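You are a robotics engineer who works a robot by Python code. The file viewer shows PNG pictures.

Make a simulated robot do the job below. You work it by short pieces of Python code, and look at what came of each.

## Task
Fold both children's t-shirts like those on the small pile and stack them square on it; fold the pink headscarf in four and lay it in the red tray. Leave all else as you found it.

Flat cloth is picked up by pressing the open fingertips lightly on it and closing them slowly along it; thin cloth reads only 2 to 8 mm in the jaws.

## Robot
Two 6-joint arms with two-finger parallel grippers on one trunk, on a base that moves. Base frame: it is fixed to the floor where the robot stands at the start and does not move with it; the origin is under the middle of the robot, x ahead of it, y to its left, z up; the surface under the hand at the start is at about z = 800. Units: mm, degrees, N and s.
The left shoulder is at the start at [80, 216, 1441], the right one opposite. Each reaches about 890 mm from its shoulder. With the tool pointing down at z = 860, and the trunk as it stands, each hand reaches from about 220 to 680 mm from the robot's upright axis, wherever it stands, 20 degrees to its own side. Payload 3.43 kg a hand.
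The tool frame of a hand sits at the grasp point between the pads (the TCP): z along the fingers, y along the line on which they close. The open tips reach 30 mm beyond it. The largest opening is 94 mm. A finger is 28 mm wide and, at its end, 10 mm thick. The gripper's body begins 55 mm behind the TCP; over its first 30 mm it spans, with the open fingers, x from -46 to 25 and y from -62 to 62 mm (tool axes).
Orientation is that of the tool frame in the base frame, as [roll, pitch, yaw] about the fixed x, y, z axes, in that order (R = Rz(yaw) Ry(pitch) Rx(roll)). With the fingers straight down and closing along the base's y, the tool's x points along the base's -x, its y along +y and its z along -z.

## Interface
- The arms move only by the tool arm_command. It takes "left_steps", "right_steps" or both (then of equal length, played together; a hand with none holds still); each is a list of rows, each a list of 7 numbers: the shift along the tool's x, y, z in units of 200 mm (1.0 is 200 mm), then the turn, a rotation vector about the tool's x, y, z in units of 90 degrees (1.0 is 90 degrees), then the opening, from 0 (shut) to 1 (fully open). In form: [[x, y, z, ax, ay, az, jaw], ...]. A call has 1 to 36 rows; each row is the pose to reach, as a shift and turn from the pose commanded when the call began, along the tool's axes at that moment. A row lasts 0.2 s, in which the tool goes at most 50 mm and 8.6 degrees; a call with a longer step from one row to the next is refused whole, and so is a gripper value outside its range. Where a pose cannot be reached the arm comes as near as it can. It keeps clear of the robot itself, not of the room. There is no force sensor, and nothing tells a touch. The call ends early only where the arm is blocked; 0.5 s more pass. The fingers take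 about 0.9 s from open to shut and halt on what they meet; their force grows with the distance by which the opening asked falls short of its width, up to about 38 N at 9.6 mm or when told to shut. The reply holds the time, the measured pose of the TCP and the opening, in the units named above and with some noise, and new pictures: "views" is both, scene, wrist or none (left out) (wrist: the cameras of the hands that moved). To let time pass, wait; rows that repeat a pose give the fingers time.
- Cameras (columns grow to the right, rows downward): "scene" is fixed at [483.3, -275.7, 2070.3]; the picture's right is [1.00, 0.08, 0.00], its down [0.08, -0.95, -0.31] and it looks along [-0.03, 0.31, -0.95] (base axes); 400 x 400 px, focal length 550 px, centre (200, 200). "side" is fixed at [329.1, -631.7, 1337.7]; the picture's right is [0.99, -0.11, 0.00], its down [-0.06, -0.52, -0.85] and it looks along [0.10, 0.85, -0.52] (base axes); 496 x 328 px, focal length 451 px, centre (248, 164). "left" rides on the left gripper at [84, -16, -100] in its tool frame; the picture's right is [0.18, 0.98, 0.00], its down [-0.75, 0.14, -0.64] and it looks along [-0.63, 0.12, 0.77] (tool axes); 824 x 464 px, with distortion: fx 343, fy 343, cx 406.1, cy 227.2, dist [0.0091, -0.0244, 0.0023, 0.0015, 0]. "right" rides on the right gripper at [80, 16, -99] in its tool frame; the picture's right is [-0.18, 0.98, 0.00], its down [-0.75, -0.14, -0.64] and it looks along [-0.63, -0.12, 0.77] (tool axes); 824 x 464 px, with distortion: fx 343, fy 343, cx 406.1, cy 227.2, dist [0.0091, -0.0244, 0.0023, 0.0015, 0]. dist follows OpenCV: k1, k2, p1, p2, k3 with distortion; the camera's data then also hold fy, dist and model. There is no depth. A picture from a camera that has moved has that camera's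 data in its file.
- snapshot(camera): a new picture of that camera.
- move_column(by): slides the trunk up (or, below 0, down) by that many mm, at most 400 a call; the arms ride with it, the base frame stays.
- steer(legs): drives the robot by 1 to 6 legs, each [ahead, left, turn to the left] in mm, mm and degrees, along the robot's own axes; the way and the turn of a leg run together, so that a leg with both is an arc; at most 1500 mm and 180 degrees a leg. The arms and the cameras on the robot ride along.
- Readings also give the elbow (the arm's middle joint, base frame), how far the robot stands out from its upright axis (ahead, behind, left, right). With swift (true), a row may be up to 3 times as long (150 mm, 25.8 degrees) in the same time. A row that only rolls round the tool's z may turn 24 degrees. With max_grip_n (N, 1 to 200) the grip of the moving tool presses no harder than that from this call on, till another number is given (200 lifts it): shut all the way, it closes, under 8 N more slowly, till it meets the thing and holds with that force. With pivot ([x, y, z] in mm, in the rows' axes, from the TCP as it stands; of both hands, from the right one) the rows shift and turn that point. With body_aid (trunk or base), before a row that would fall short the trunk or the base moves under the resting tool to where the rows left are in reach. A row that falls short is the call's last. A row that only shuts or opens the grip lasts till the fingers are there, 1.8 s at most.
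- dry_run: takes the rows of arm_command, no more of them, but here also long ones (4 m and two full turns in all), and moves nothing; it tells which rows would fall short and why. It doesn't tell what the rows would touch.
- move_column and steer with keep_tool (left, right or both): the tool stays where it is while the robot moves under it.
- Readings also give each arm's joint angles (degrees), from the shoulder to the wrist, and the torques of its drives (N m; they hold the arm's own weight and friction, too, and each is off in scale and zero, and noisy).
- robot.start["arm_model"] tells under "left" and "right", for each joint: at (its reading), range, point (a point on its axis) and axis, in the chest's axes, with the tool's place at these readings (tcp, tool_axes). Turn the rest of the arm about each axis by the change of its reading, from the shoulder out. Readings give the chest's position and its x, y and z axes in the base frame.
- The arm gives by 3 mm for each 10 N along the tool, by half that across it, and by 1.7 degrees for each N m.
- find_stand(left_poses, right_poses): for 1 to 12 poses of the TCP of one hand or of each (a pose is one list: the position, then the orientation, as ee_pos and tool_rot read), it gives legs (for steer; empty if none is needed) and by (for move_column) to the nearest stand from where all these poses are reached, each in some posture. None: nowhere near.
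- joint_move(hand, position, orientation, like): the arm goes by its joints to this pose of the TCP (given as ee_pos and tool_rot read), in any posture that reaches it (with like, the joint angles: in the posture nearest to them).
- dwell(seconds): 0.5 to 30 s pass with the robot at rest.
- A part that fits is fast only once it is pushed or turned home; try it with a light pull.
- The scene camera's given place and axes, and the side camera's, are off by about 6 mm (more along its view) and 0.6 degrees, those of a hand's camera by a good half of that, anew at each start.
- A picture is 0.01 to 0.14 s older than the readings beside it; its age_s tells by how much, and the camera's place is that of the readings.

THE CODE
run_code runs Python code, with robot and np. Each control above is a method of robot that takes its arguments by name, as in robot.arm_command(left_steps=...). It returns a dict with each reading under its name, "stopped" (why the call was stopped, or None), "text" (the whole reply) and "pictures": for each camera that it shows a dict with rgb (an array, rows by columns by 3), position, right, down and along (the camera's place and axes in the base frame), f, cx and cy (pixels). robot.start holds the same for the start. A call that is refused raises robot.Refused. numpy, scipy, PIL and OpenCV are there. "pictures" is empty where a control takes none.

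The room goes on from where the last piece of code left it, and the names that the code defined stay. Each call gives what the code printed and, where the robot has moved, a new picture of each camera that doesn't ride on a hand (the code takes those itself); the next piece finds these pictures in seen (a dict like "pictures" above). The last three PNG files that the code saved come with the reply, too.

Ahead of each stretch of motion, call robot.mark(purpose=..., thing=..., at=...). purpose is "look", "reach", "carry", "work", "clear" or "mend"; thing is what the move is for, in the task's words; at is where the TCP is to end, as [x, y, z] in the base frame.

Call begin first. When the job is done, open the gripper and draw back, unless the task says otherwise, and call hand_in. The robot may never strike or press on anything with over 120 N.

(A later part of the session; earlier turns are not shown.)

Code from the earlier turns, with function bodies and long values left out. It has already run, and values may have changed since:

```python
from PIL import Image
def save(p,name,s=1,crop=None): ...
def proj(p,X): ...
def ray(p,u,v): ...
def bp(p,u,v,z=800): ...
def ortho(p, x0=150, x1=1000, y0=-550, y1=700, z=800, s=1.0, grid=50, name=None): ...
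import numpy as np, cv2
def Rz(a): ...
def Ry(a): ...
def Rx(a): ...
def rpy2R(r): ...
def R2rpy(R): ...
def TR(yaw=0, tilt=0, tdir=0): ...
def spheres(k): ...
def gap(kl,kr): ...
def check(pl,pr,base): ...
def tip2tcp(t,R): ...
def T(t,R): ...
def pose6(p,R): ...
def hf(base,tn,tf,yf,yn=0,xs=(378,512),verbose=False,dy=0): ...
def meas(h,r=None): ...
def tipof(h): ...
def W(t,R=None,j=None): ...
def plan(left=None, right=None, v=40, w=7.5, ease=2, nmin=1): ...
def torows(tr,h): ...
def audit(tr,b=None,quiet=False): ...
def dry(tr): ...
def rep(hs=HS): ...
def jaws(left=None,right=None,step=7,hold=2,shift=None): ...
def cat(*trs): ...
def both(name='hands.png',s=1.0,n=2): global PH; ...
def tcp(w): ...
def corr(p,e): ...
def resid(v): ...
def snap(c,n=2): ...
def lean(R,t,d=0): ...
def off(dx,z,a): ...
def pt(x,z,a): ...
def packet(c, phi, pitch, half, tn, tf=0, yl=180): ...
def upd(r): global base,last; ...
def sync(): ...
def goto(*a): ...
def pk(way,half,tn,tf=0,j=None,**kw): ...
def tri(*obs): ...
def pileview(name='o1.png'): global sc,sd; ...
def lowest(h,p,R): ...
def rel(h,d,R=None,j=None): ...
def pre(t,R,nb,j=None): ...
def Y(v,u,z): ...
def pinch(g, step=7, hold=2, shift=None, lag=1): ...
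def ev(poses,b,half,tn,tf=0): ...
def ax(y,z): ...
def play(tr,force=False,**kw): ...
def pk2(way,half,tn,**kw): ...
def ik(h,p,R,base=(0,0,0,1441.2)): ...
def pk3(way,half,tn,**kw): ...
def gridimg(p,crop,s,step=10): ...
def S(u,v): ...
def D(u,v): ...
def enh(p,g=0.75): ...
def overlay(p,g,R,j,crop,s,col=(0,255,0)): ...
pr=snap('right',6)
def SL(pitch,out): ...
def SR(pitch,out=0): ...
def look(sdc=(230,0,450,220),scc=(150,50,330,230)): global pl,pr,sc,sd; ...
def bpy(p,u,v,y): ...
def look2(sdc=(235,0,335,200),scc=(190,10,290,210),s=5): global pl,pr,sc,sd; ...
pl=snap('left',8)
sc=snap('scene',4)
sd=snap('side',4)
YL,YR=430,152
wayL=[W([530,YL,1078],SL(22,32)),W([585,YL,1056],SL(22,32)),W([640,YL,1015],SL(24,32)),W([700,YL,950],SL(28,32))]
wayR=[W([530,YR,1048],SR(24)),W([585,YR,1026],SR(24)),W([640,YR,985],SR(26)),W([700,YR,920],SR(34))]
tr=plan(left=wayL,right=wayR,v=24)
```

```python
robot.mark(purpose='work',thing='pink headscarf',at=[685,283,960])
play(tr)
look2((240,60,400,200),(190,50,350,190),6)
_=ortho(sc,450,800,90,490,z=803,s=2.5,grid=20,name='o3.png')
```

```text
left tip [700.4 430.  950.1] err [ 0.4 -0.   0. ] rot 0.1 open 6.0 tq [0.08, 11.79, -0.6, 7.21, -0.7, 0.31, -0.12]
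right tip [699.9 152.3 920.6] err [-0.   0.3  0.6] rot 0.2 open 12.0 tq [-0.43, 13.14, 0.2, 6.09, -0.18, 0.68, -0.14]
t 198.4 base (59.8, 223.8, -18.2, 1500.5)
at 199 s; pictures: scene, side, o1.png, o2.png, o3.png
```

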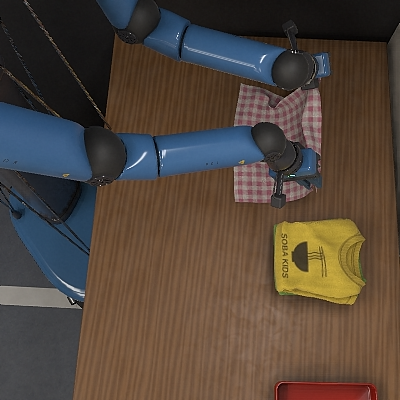

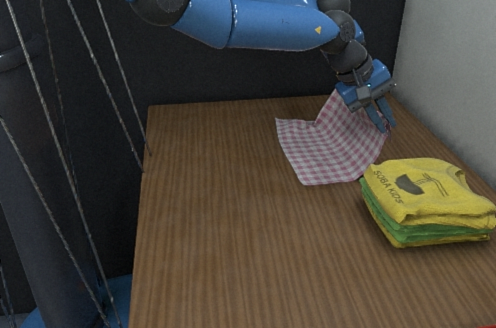

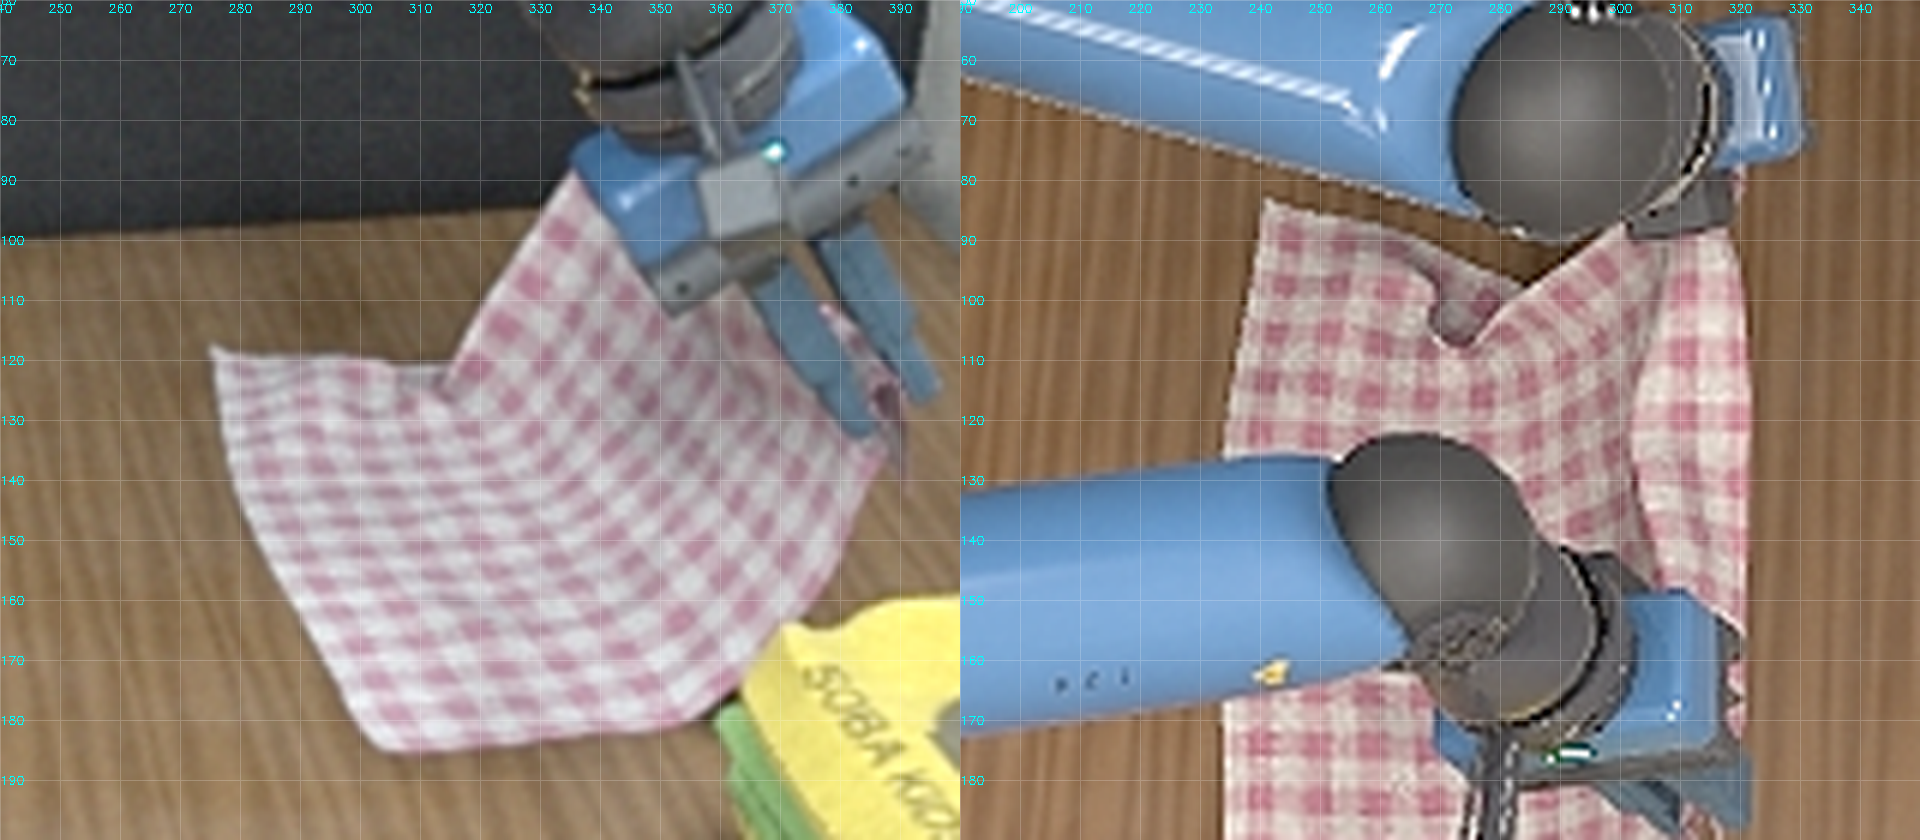

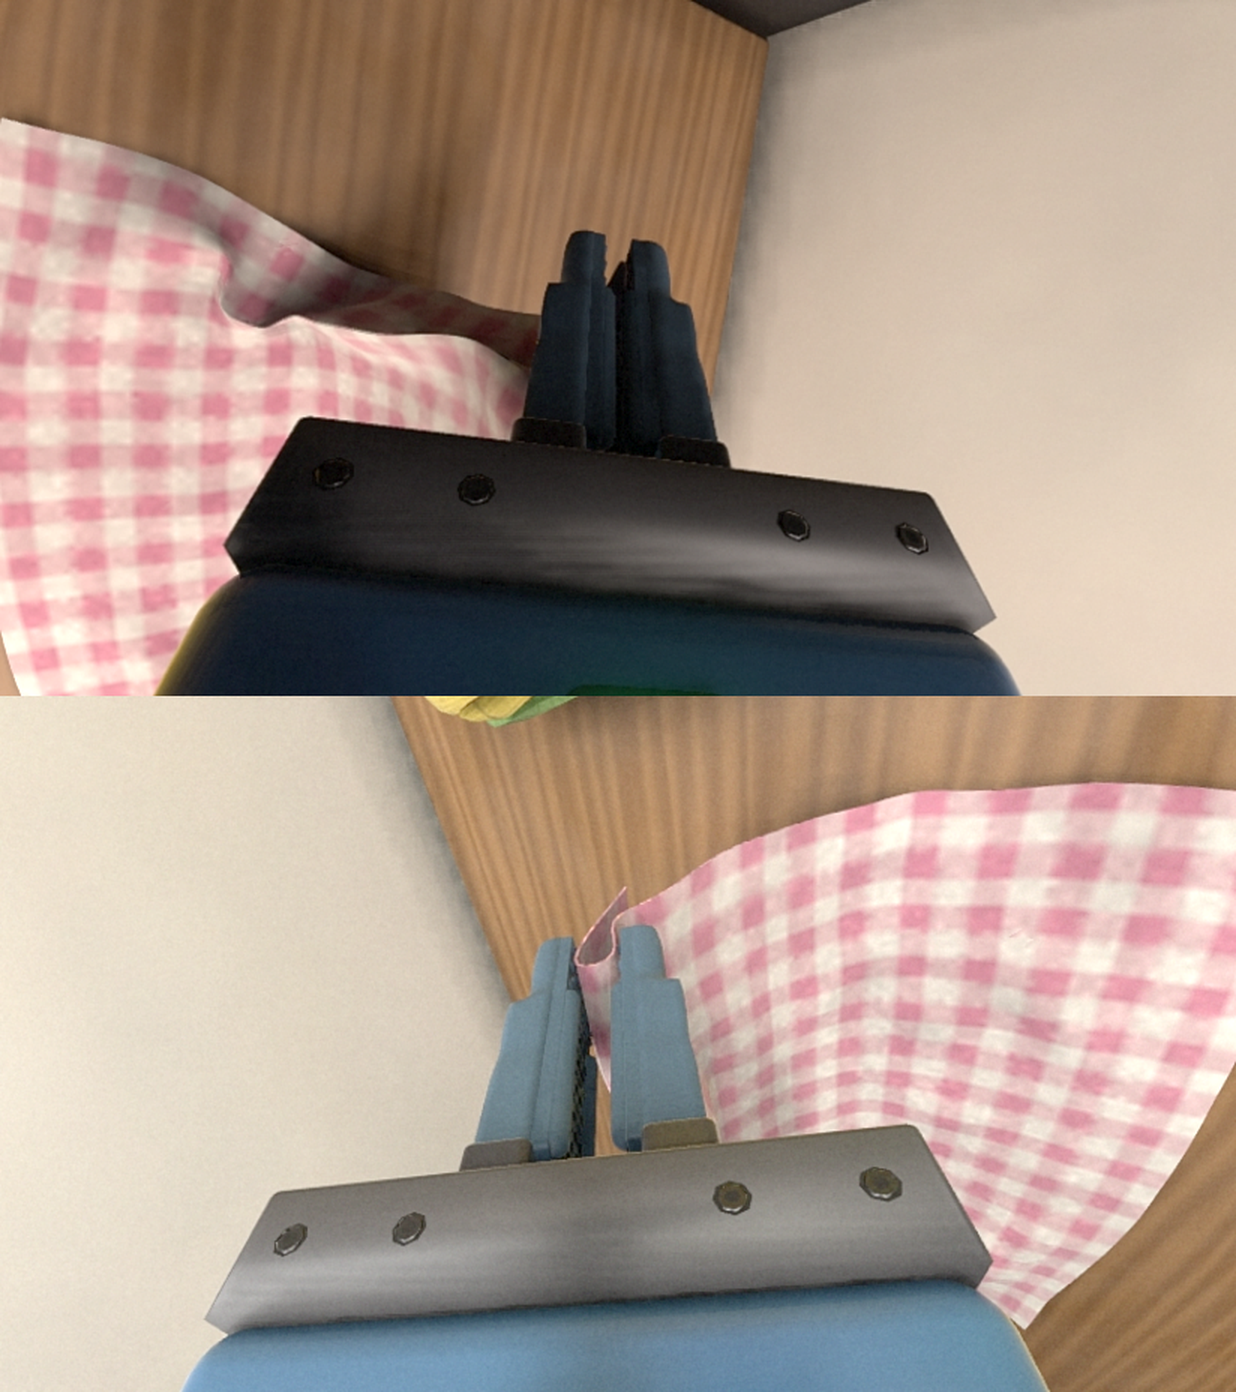

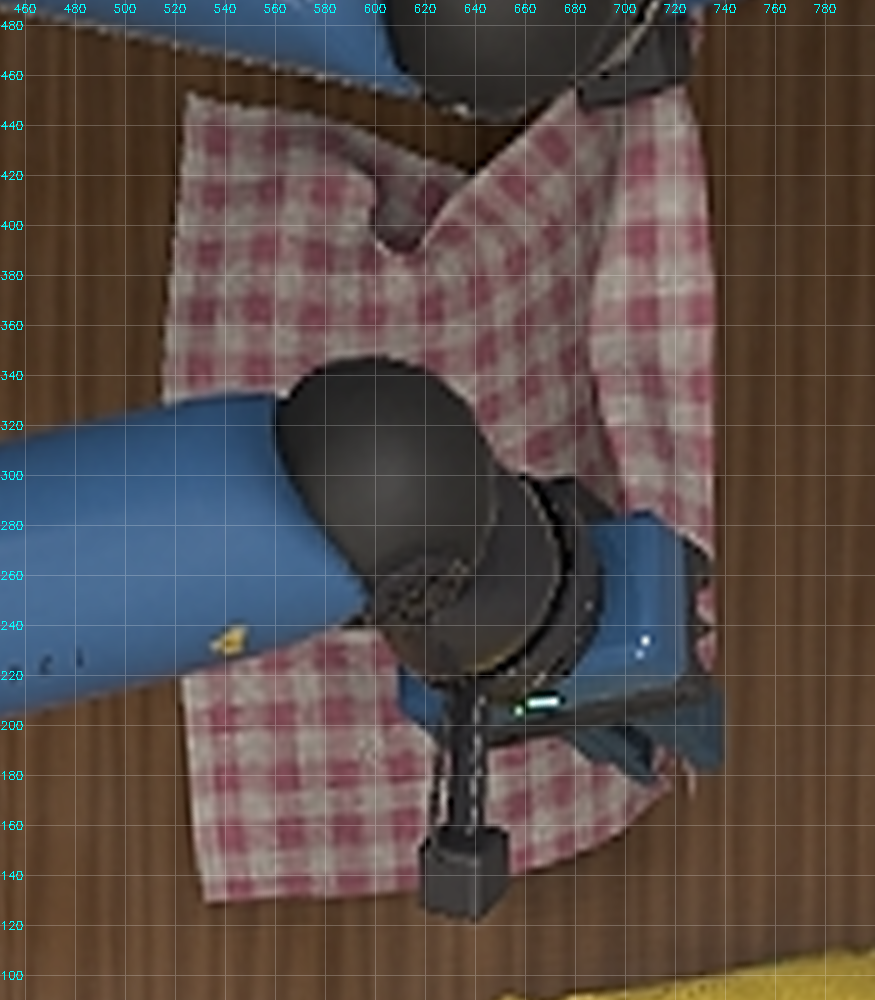

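```python
tr=plan(left=[W([690,445,972],SL(22,44))],right=[W([692,149,935],SR(32))],v=8,w=4)
audit(tr);play(tr)
look2((240,60,400,200),(190,50,350,190),6)
_=ortho(sc,450,800,90,490,z=803,s=2.5,grid=20,name='o3.png')
```

```text
rows 6 margins L,R,gap [28. 13. 66.] at [5 0 5]
left tip [689.7 444.8 972.5] err [-0.3 -0.3  0.4] rot 0.2 open 6.0 tq [0.31, 12.96, -0.53, 6.89, -0.82, 0.11, -0.1]
right tip [691.7 149.3 935.5] err [-0.2  0.2  0.6] rot 0.3 open 12.0 tq [-0.27, 14.06, -0.14, 5.73, -0.23, 0.85, -0.11]
t 204.4 base (59.8, 223.9, -18.2, 1500.5)
at 205 s; pictures: scene, side, o1.png, o2.png, o3.png
```

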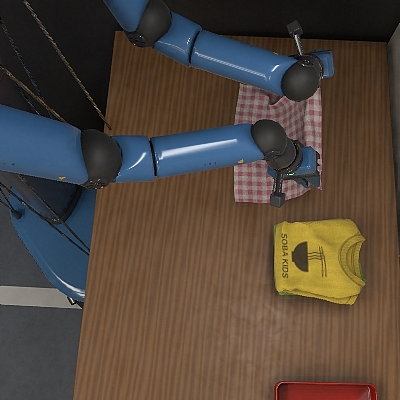

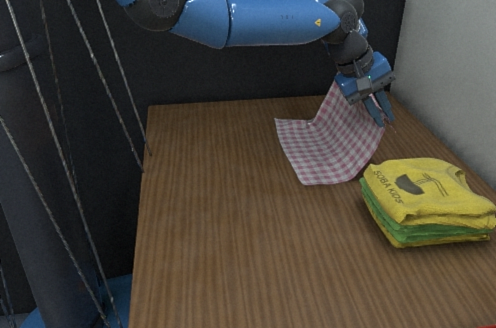

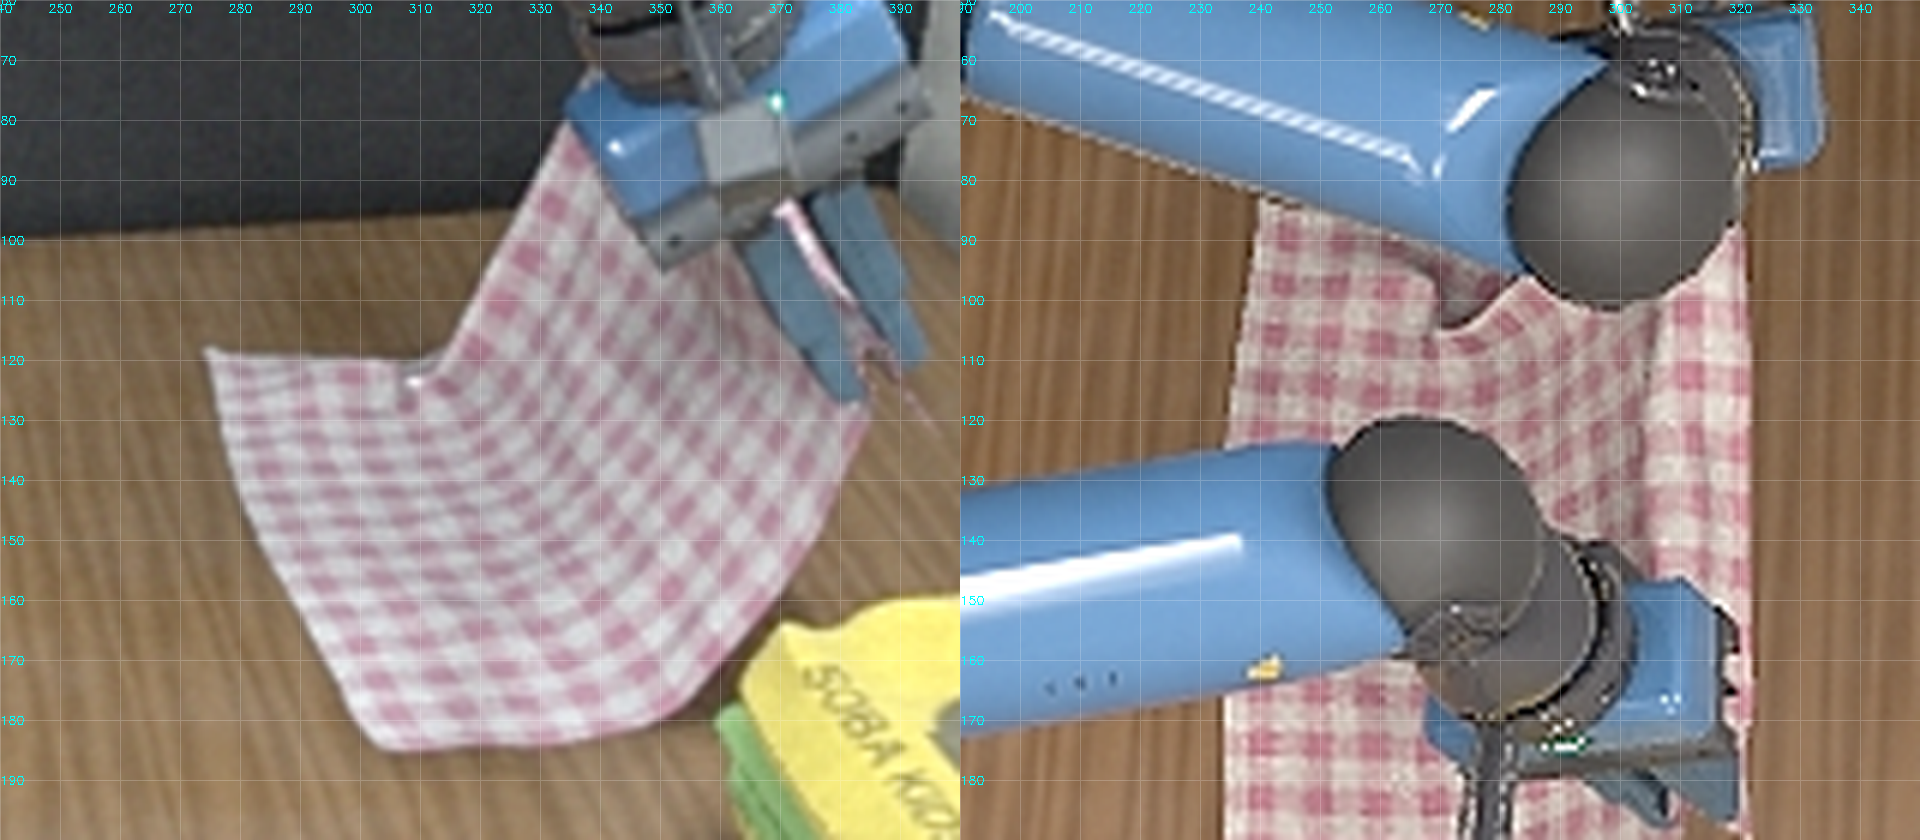

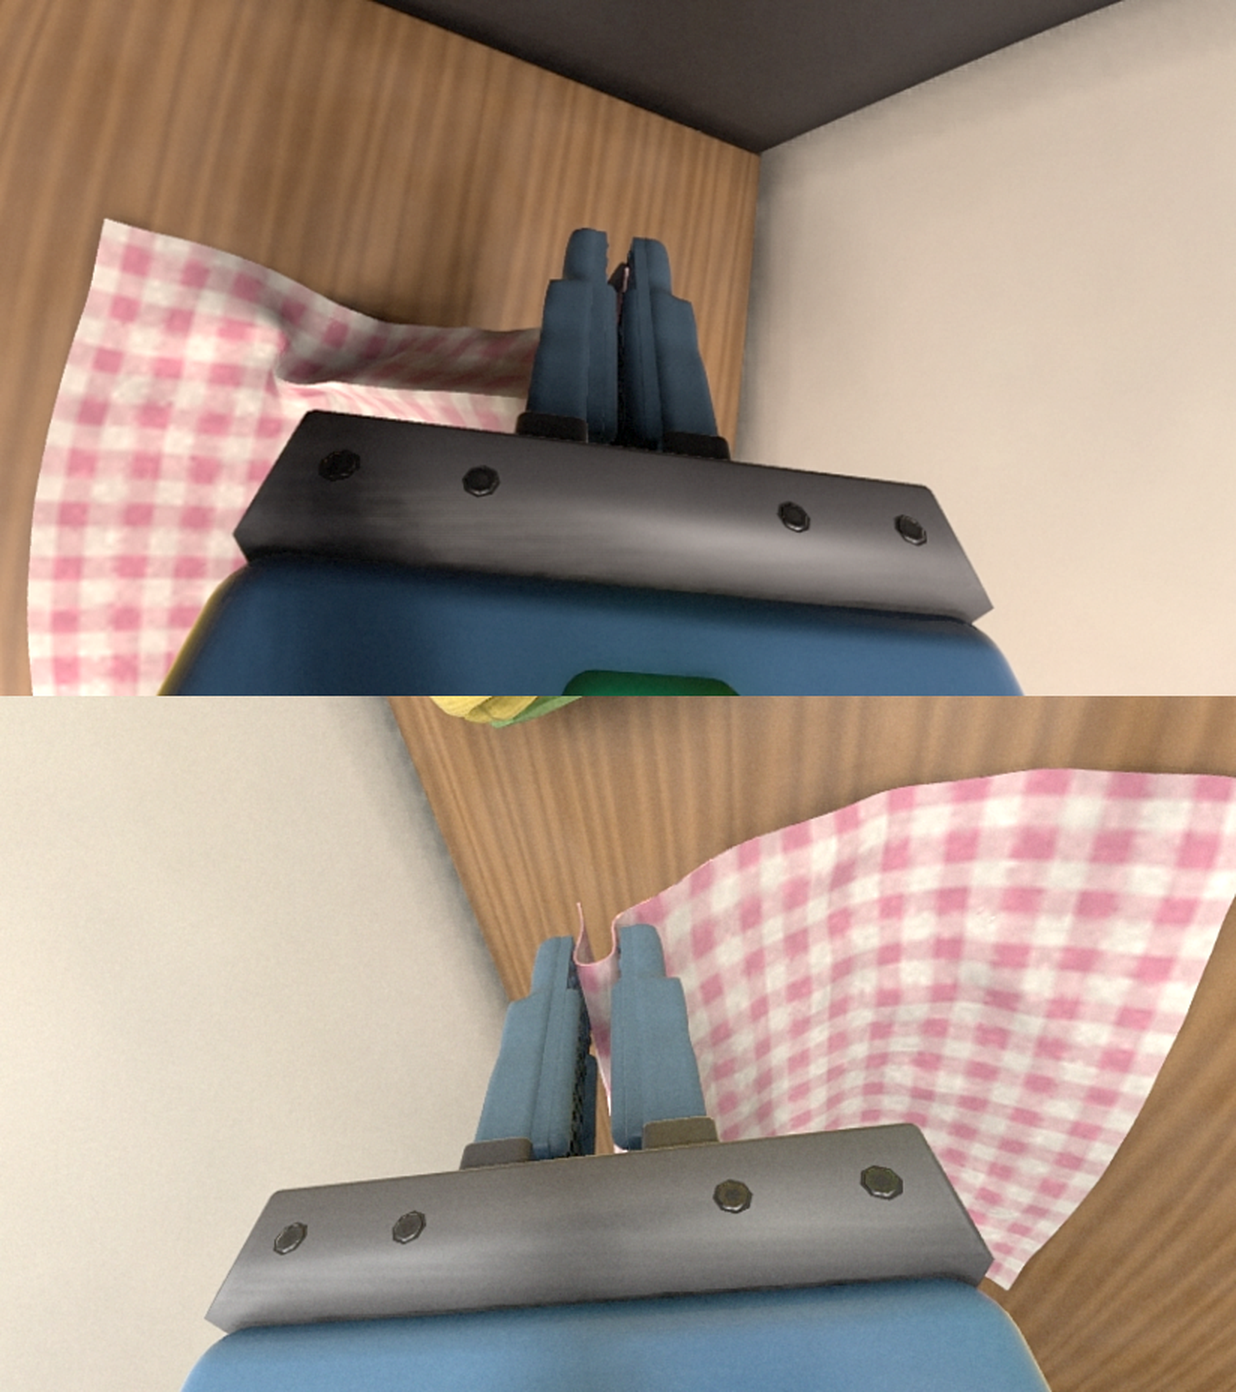

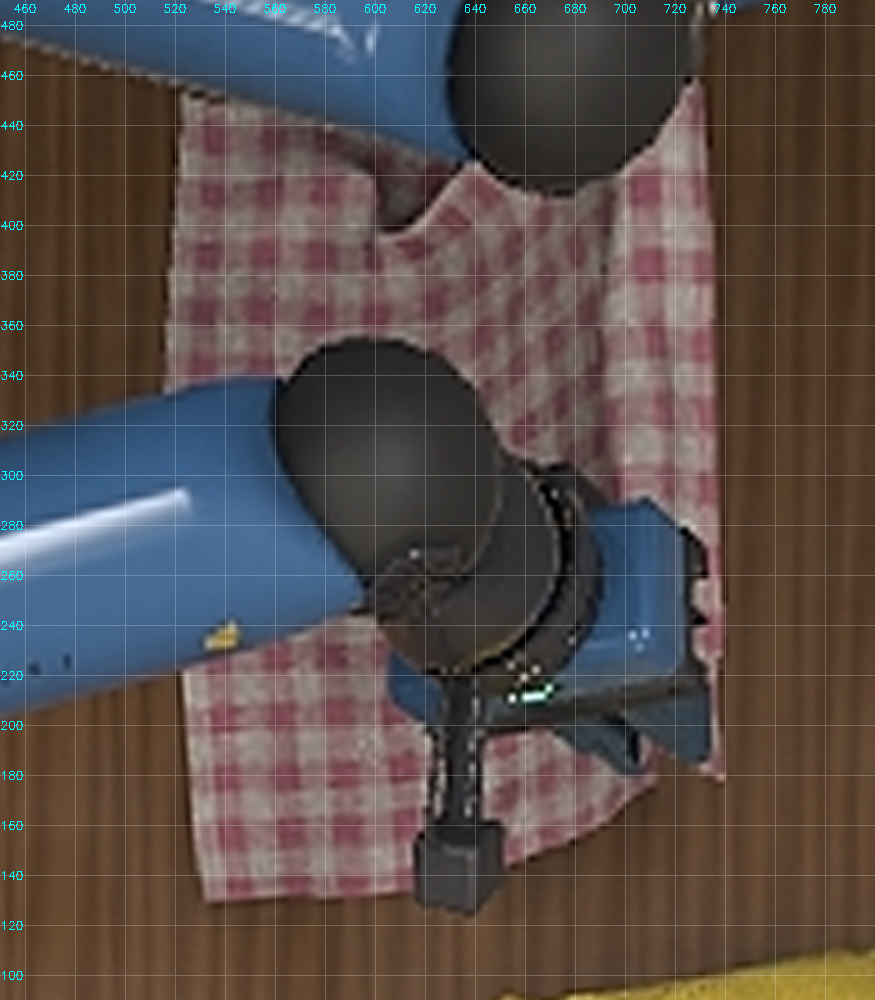

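```python
for zc in (1430,1400,1380):
    b=(59.8,223.9,-18.2,zc)
    print(zc,'end',np.round(check(T([532,442,824],SL(42,32)),T([596,149,822],SR(12)),b)),'sweep',np.round(check(T([480,460,850],SL(42,32)),T([510,149,816],SR(5)),b)))
    for tn in (0,10,17):
        l,r_=packet([607,290,803],0,0,56,tn); print('  tandem',tn,np.round(check(T(*l),T(*r_),b)))
print(lowest('left',*T([532,442,824],SL(42,32))))
```

```text
1430 end [ 46.  23. 144.] sweep [ 37.  21. 150.]
  tandem 0 [  6.  -6. -53.]
  tandem 10 [  6.   7. -42.]
  tandem 17 [  6.   5. -33.]
1400 end [ 43.  23. 140.] sweep [ 33.  21. 148.]
  tandem 0 [  6.   2. -55.]
  tandem 10 [  6.   7. -46.]
  tandem 17 [  6.   5. -40.]
1380 end [ 39.  23. 137.] sweep [ 29.  21. 148.]
  tandem 0 [  6.   7. -53.]
  tandem 10 [  6.   7. -45.]
  tandem 17 [  6.   5. -41.]
(array([530., 430., 812.]), array([454., 358., 818.]), array([418., 435., 894.]))
at 205 s; pictures: none, as the robot has not moved
```

```python
robot.mark(purpose='work',thing='pink headscarf',at=[560,290,865])
r=robot.move_column(by=-45);upd(r);sync();print(base,tipof('left'),tipof('right'))
wayL=[W([640,445,905],SL(28,40)),W([585,444,868],SL(36,35)),W([552,443,845],SL(40,32))]
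wayR=[W([665,149,875],SR(26)),W([632,149,853],SR(18)),W([610,149,840],SR(14))]
tr=plan(left=wayL,right=wayR,v=18)
audit(tr)
print([round(float(np.linalg.norm((a[0]+18*a[1][:,2])-(b[0]+16*b[1][:,2])))) for a,b in zip(tr['left'],tr['right'])])
play(tr)
look2((240,80,400,220),(190,60,350,210),6)
_=ortho(sc,450,800,90,490,z=808,s=2.5,grid=20,name='o3.png')
```

```text
(59.2, 224.0, -18.2, 1455.5) [689.28408296 444.83975111 927.89119254] [691.79757793 149.2        891.35855712]
rows 12 margins L,R,gap [28. 18. 64.] at [0 9 2]
[289, 289, 290, 290, 291, 291, 291, 292, 293, 293, 294, 294]
left tip [552.4 442.6 844.8] err [ 0.5 -0.3 -0.1] rot 0.3 open 6.0 tq [0.3, 3.48, -0.53, 6.7, -0.78, -0.01, -0.12]
right tip [610.1 149.5 839.5] err [ 0.2  0.4 -0.5] rot 0.2 open 12.3 tq [0.05, 12.61, -0.09, 5.45, -0.32, 0.42, -0.05]
t 208.6 base (59.6, 223.9, -18.2, 1455.4)
at 209 s; pictures: scene, side, o1.png, o2.png, o3.png
```

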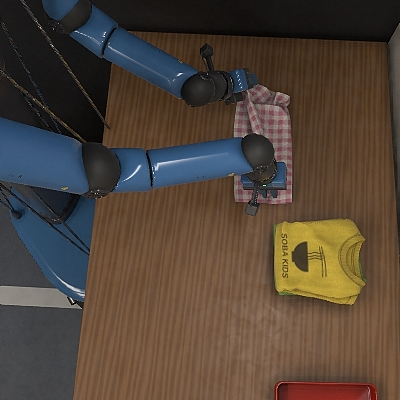

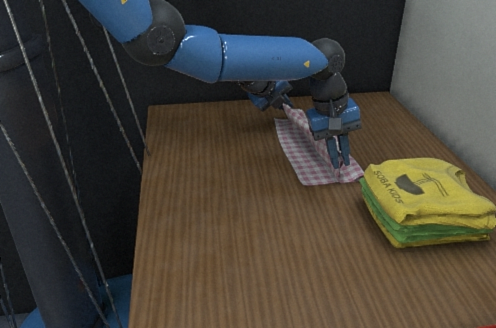

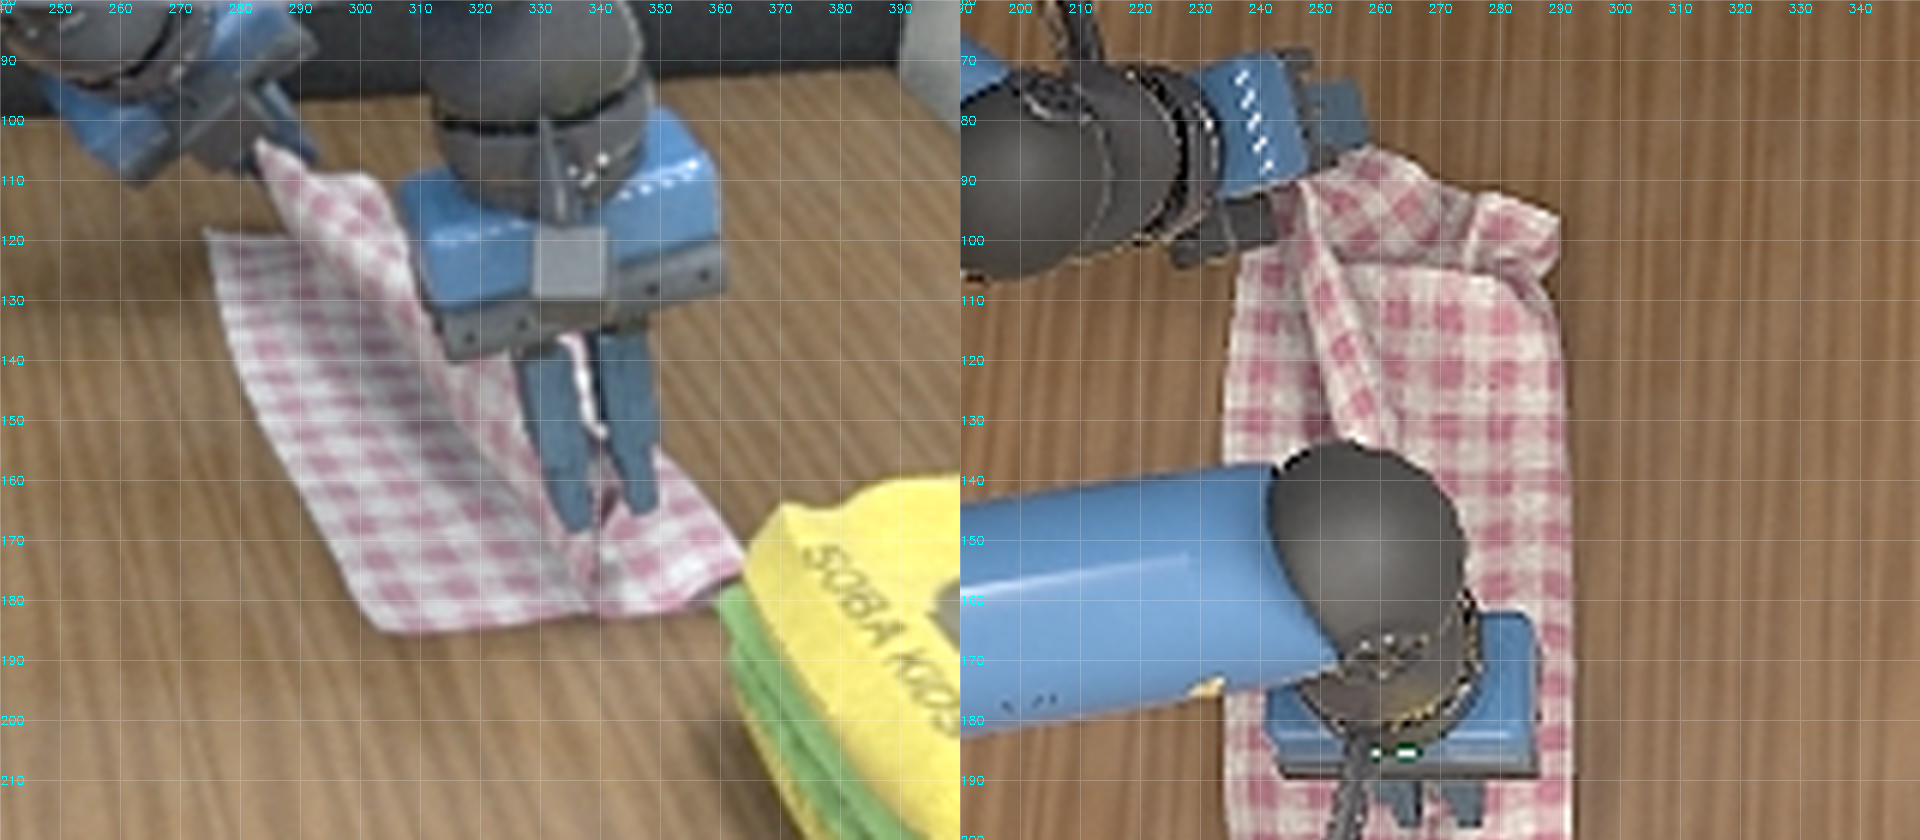

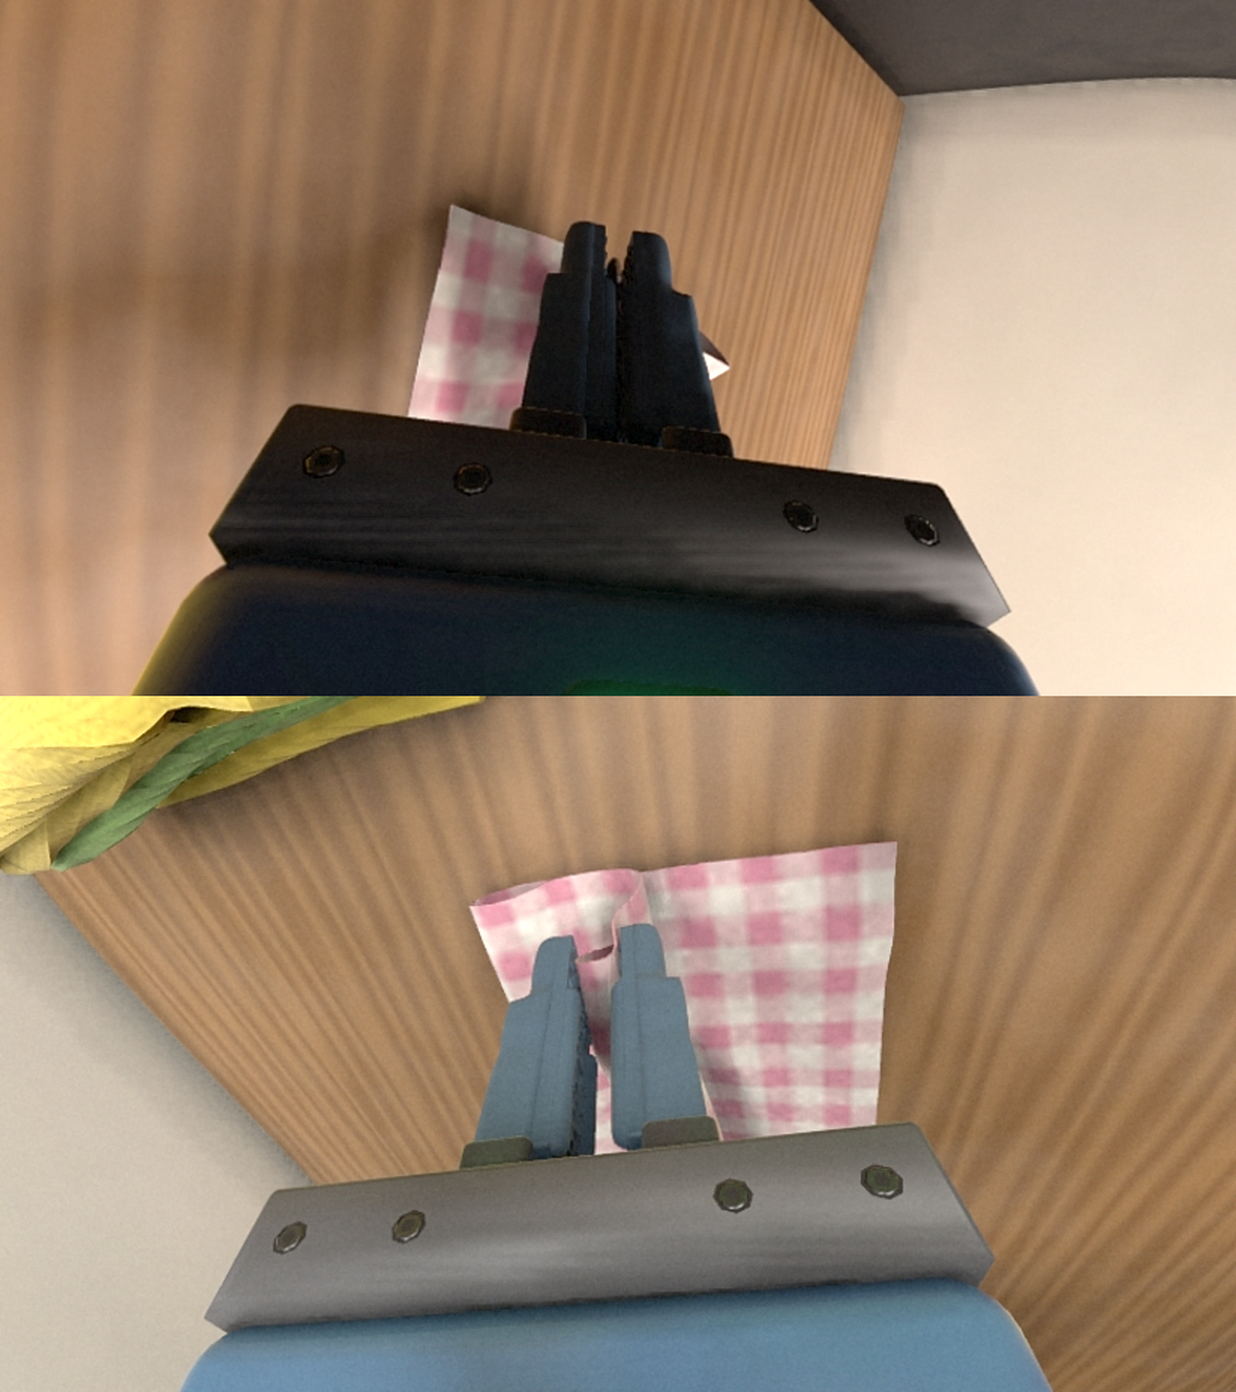

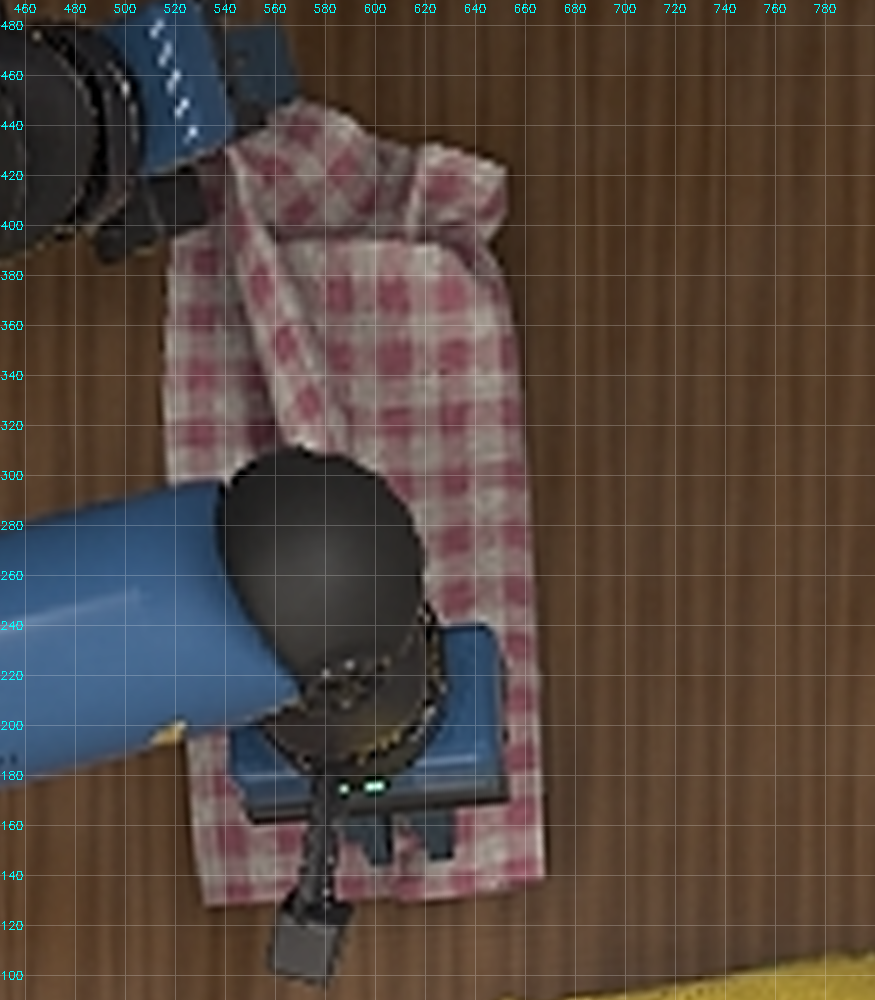

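```python
pr=snap('right',10);sd=snap('side',10)
Image.fromarray(gridimg(enh(pr),(300,80,620,230),5,20)).save('o1.png')
Image.fromarray(gridimg(enh(sd),(295,135,375,195),16,10)).save('o2.png')
print(bp(pr,597,97.5,802),bp(pr,313,140,810),bp(pr,429,117,806))
print(tri((pl,301,137),(sd,274.5,118)))
```

```text
[532.07591939 132.56422357 802.        ] [667.49874277 140.27918162 810.        ] [603.70626537 134.06189627 806.        ]
(array([522.3, 455. , 803.6]), [2.8, 0.5])
at 210 s; pictures: o1.png, o2.png
```

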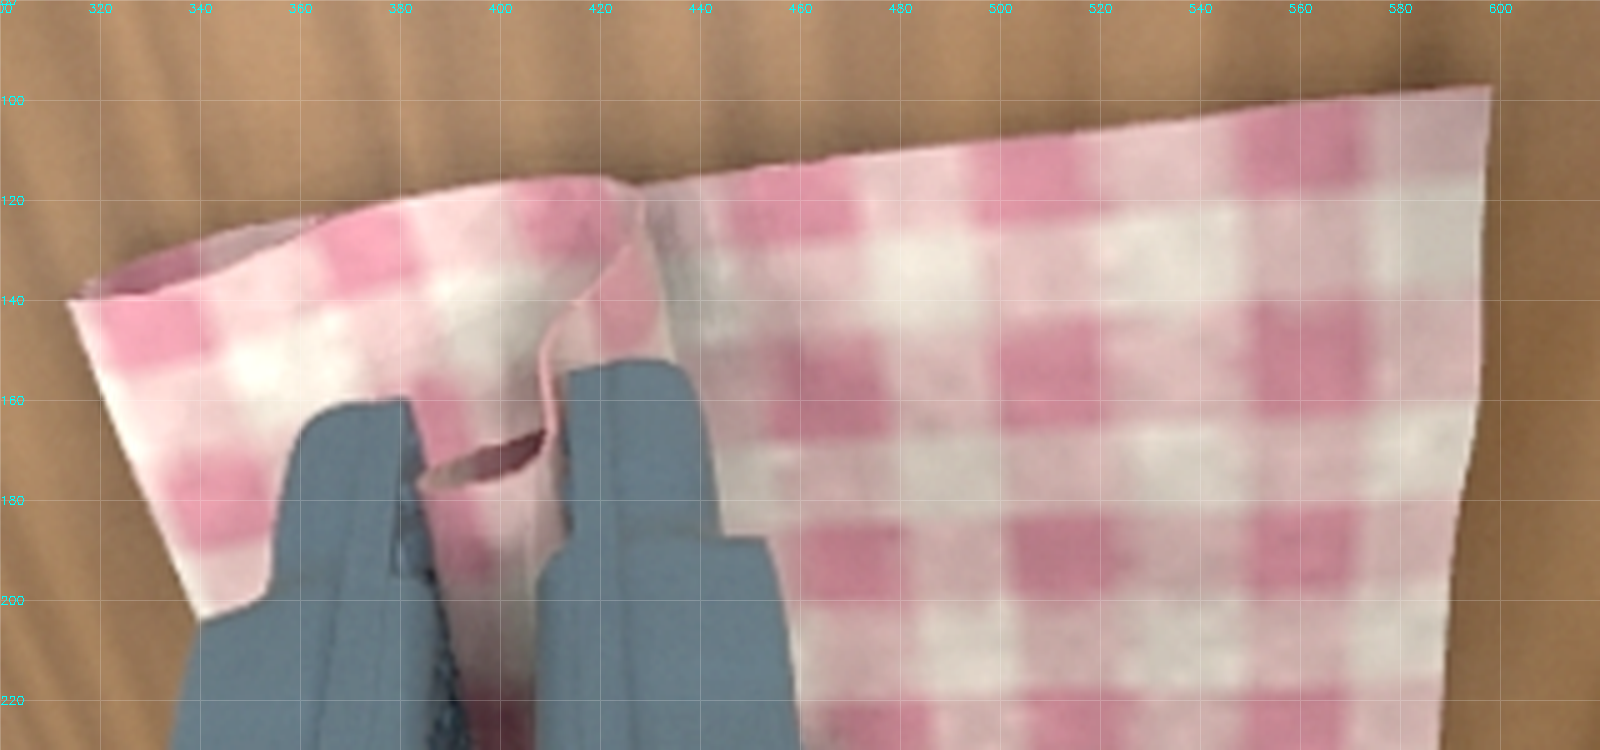

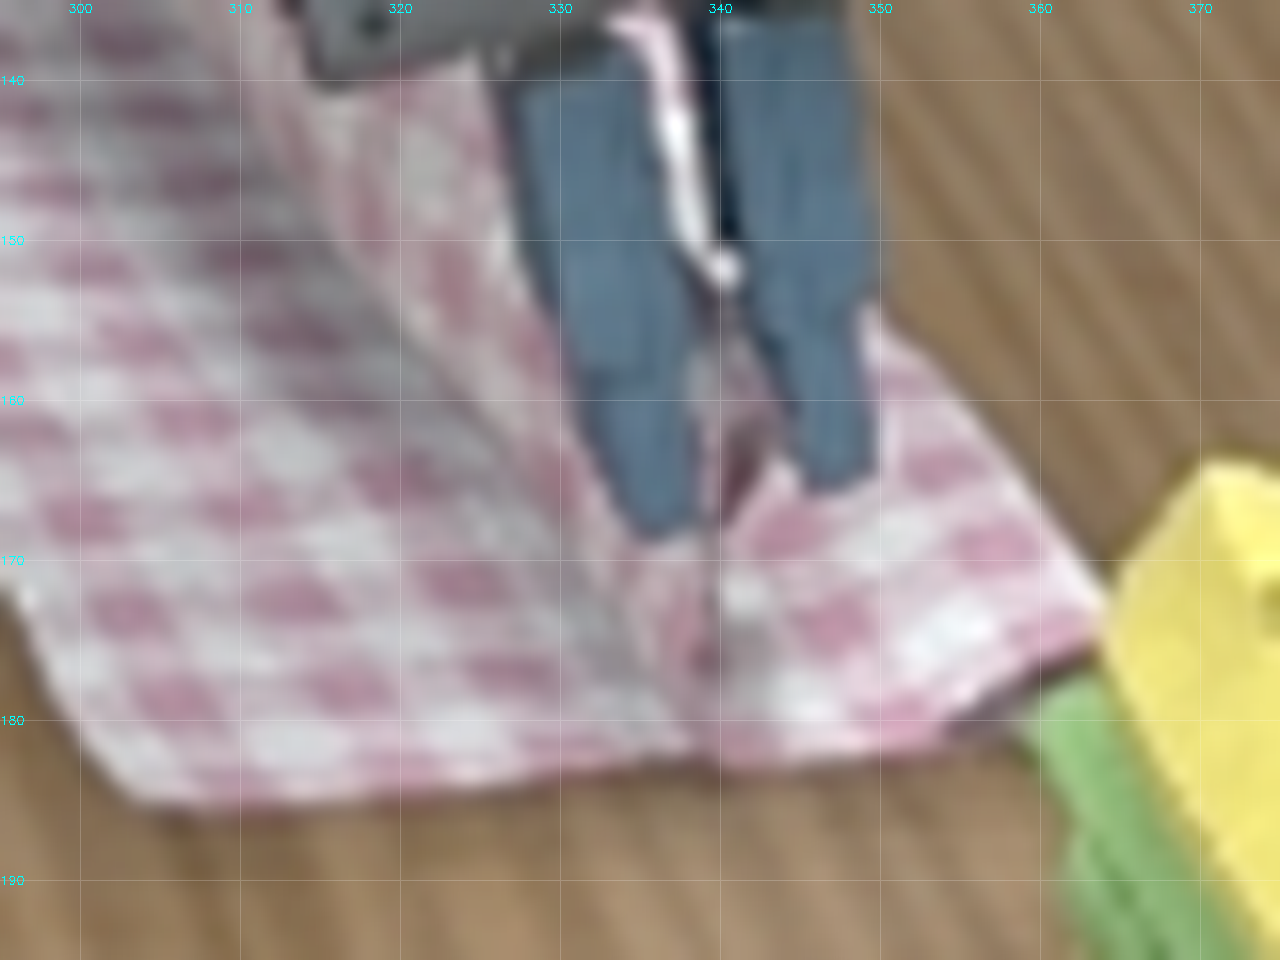

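```python
robot.mark(purpose='mend',thing='pink headscarf',at=[600,295,850])
wayL=[W([605,445,898],SL(34,34)),W([692,447,914],SL(30,34)),W([640,447,880],SL(42,30)),W([586,446,828],SL(50,25))]
wayR=[W([645,149,870],SR(20)),W([694,149,882],SR(30)),W([668,149,856],SR(22)),W([636,149,826],SR(14))]
tr=plan(left=wayL,right=wayR,v=22)
audit(tr)
print([round(float(np.linalg.norm((a[0]+18*a[1][:,2])-(b[0]+16*b[1][:,2])))) for a,b in zip(tr['left'],tr['right'])])
play(tr)
look2((240,80,400,220),(190,60,350,210),6)
_=ortho(sc,450,800,90,490,z=808,s=2.5,grid=20,name='o3.png')
```

```text
rows 17 margins L,R,gap [39.  4. 88.] at [ 8 16  7]
[294, 294, 294, 293, 293, 293, 292, 292, 293, 293, 293, 294, 295, 295, 296, 297, 297]
left tip [586.4 445.2 827.1] err [ 0.4 -0.9 -0.9] rot 0.2 open 6.0 tq [0.75, 3.38, -0.7, 6.48, -0.7, -0.26, -0.12]
right tip [635.5 149.5 826. ] err [-0.4  0.4 -0. ] rot 0.4 open 12.3 tq [2.59, 14.17, 0.37, 5.13, -0.39, 0.46, -0.11]
t 213.5 base (59.5, 223.9, -18.2, 1455.4)
at 214 s; pictures: scene, side, o1.png, o2.png, o3.png
```

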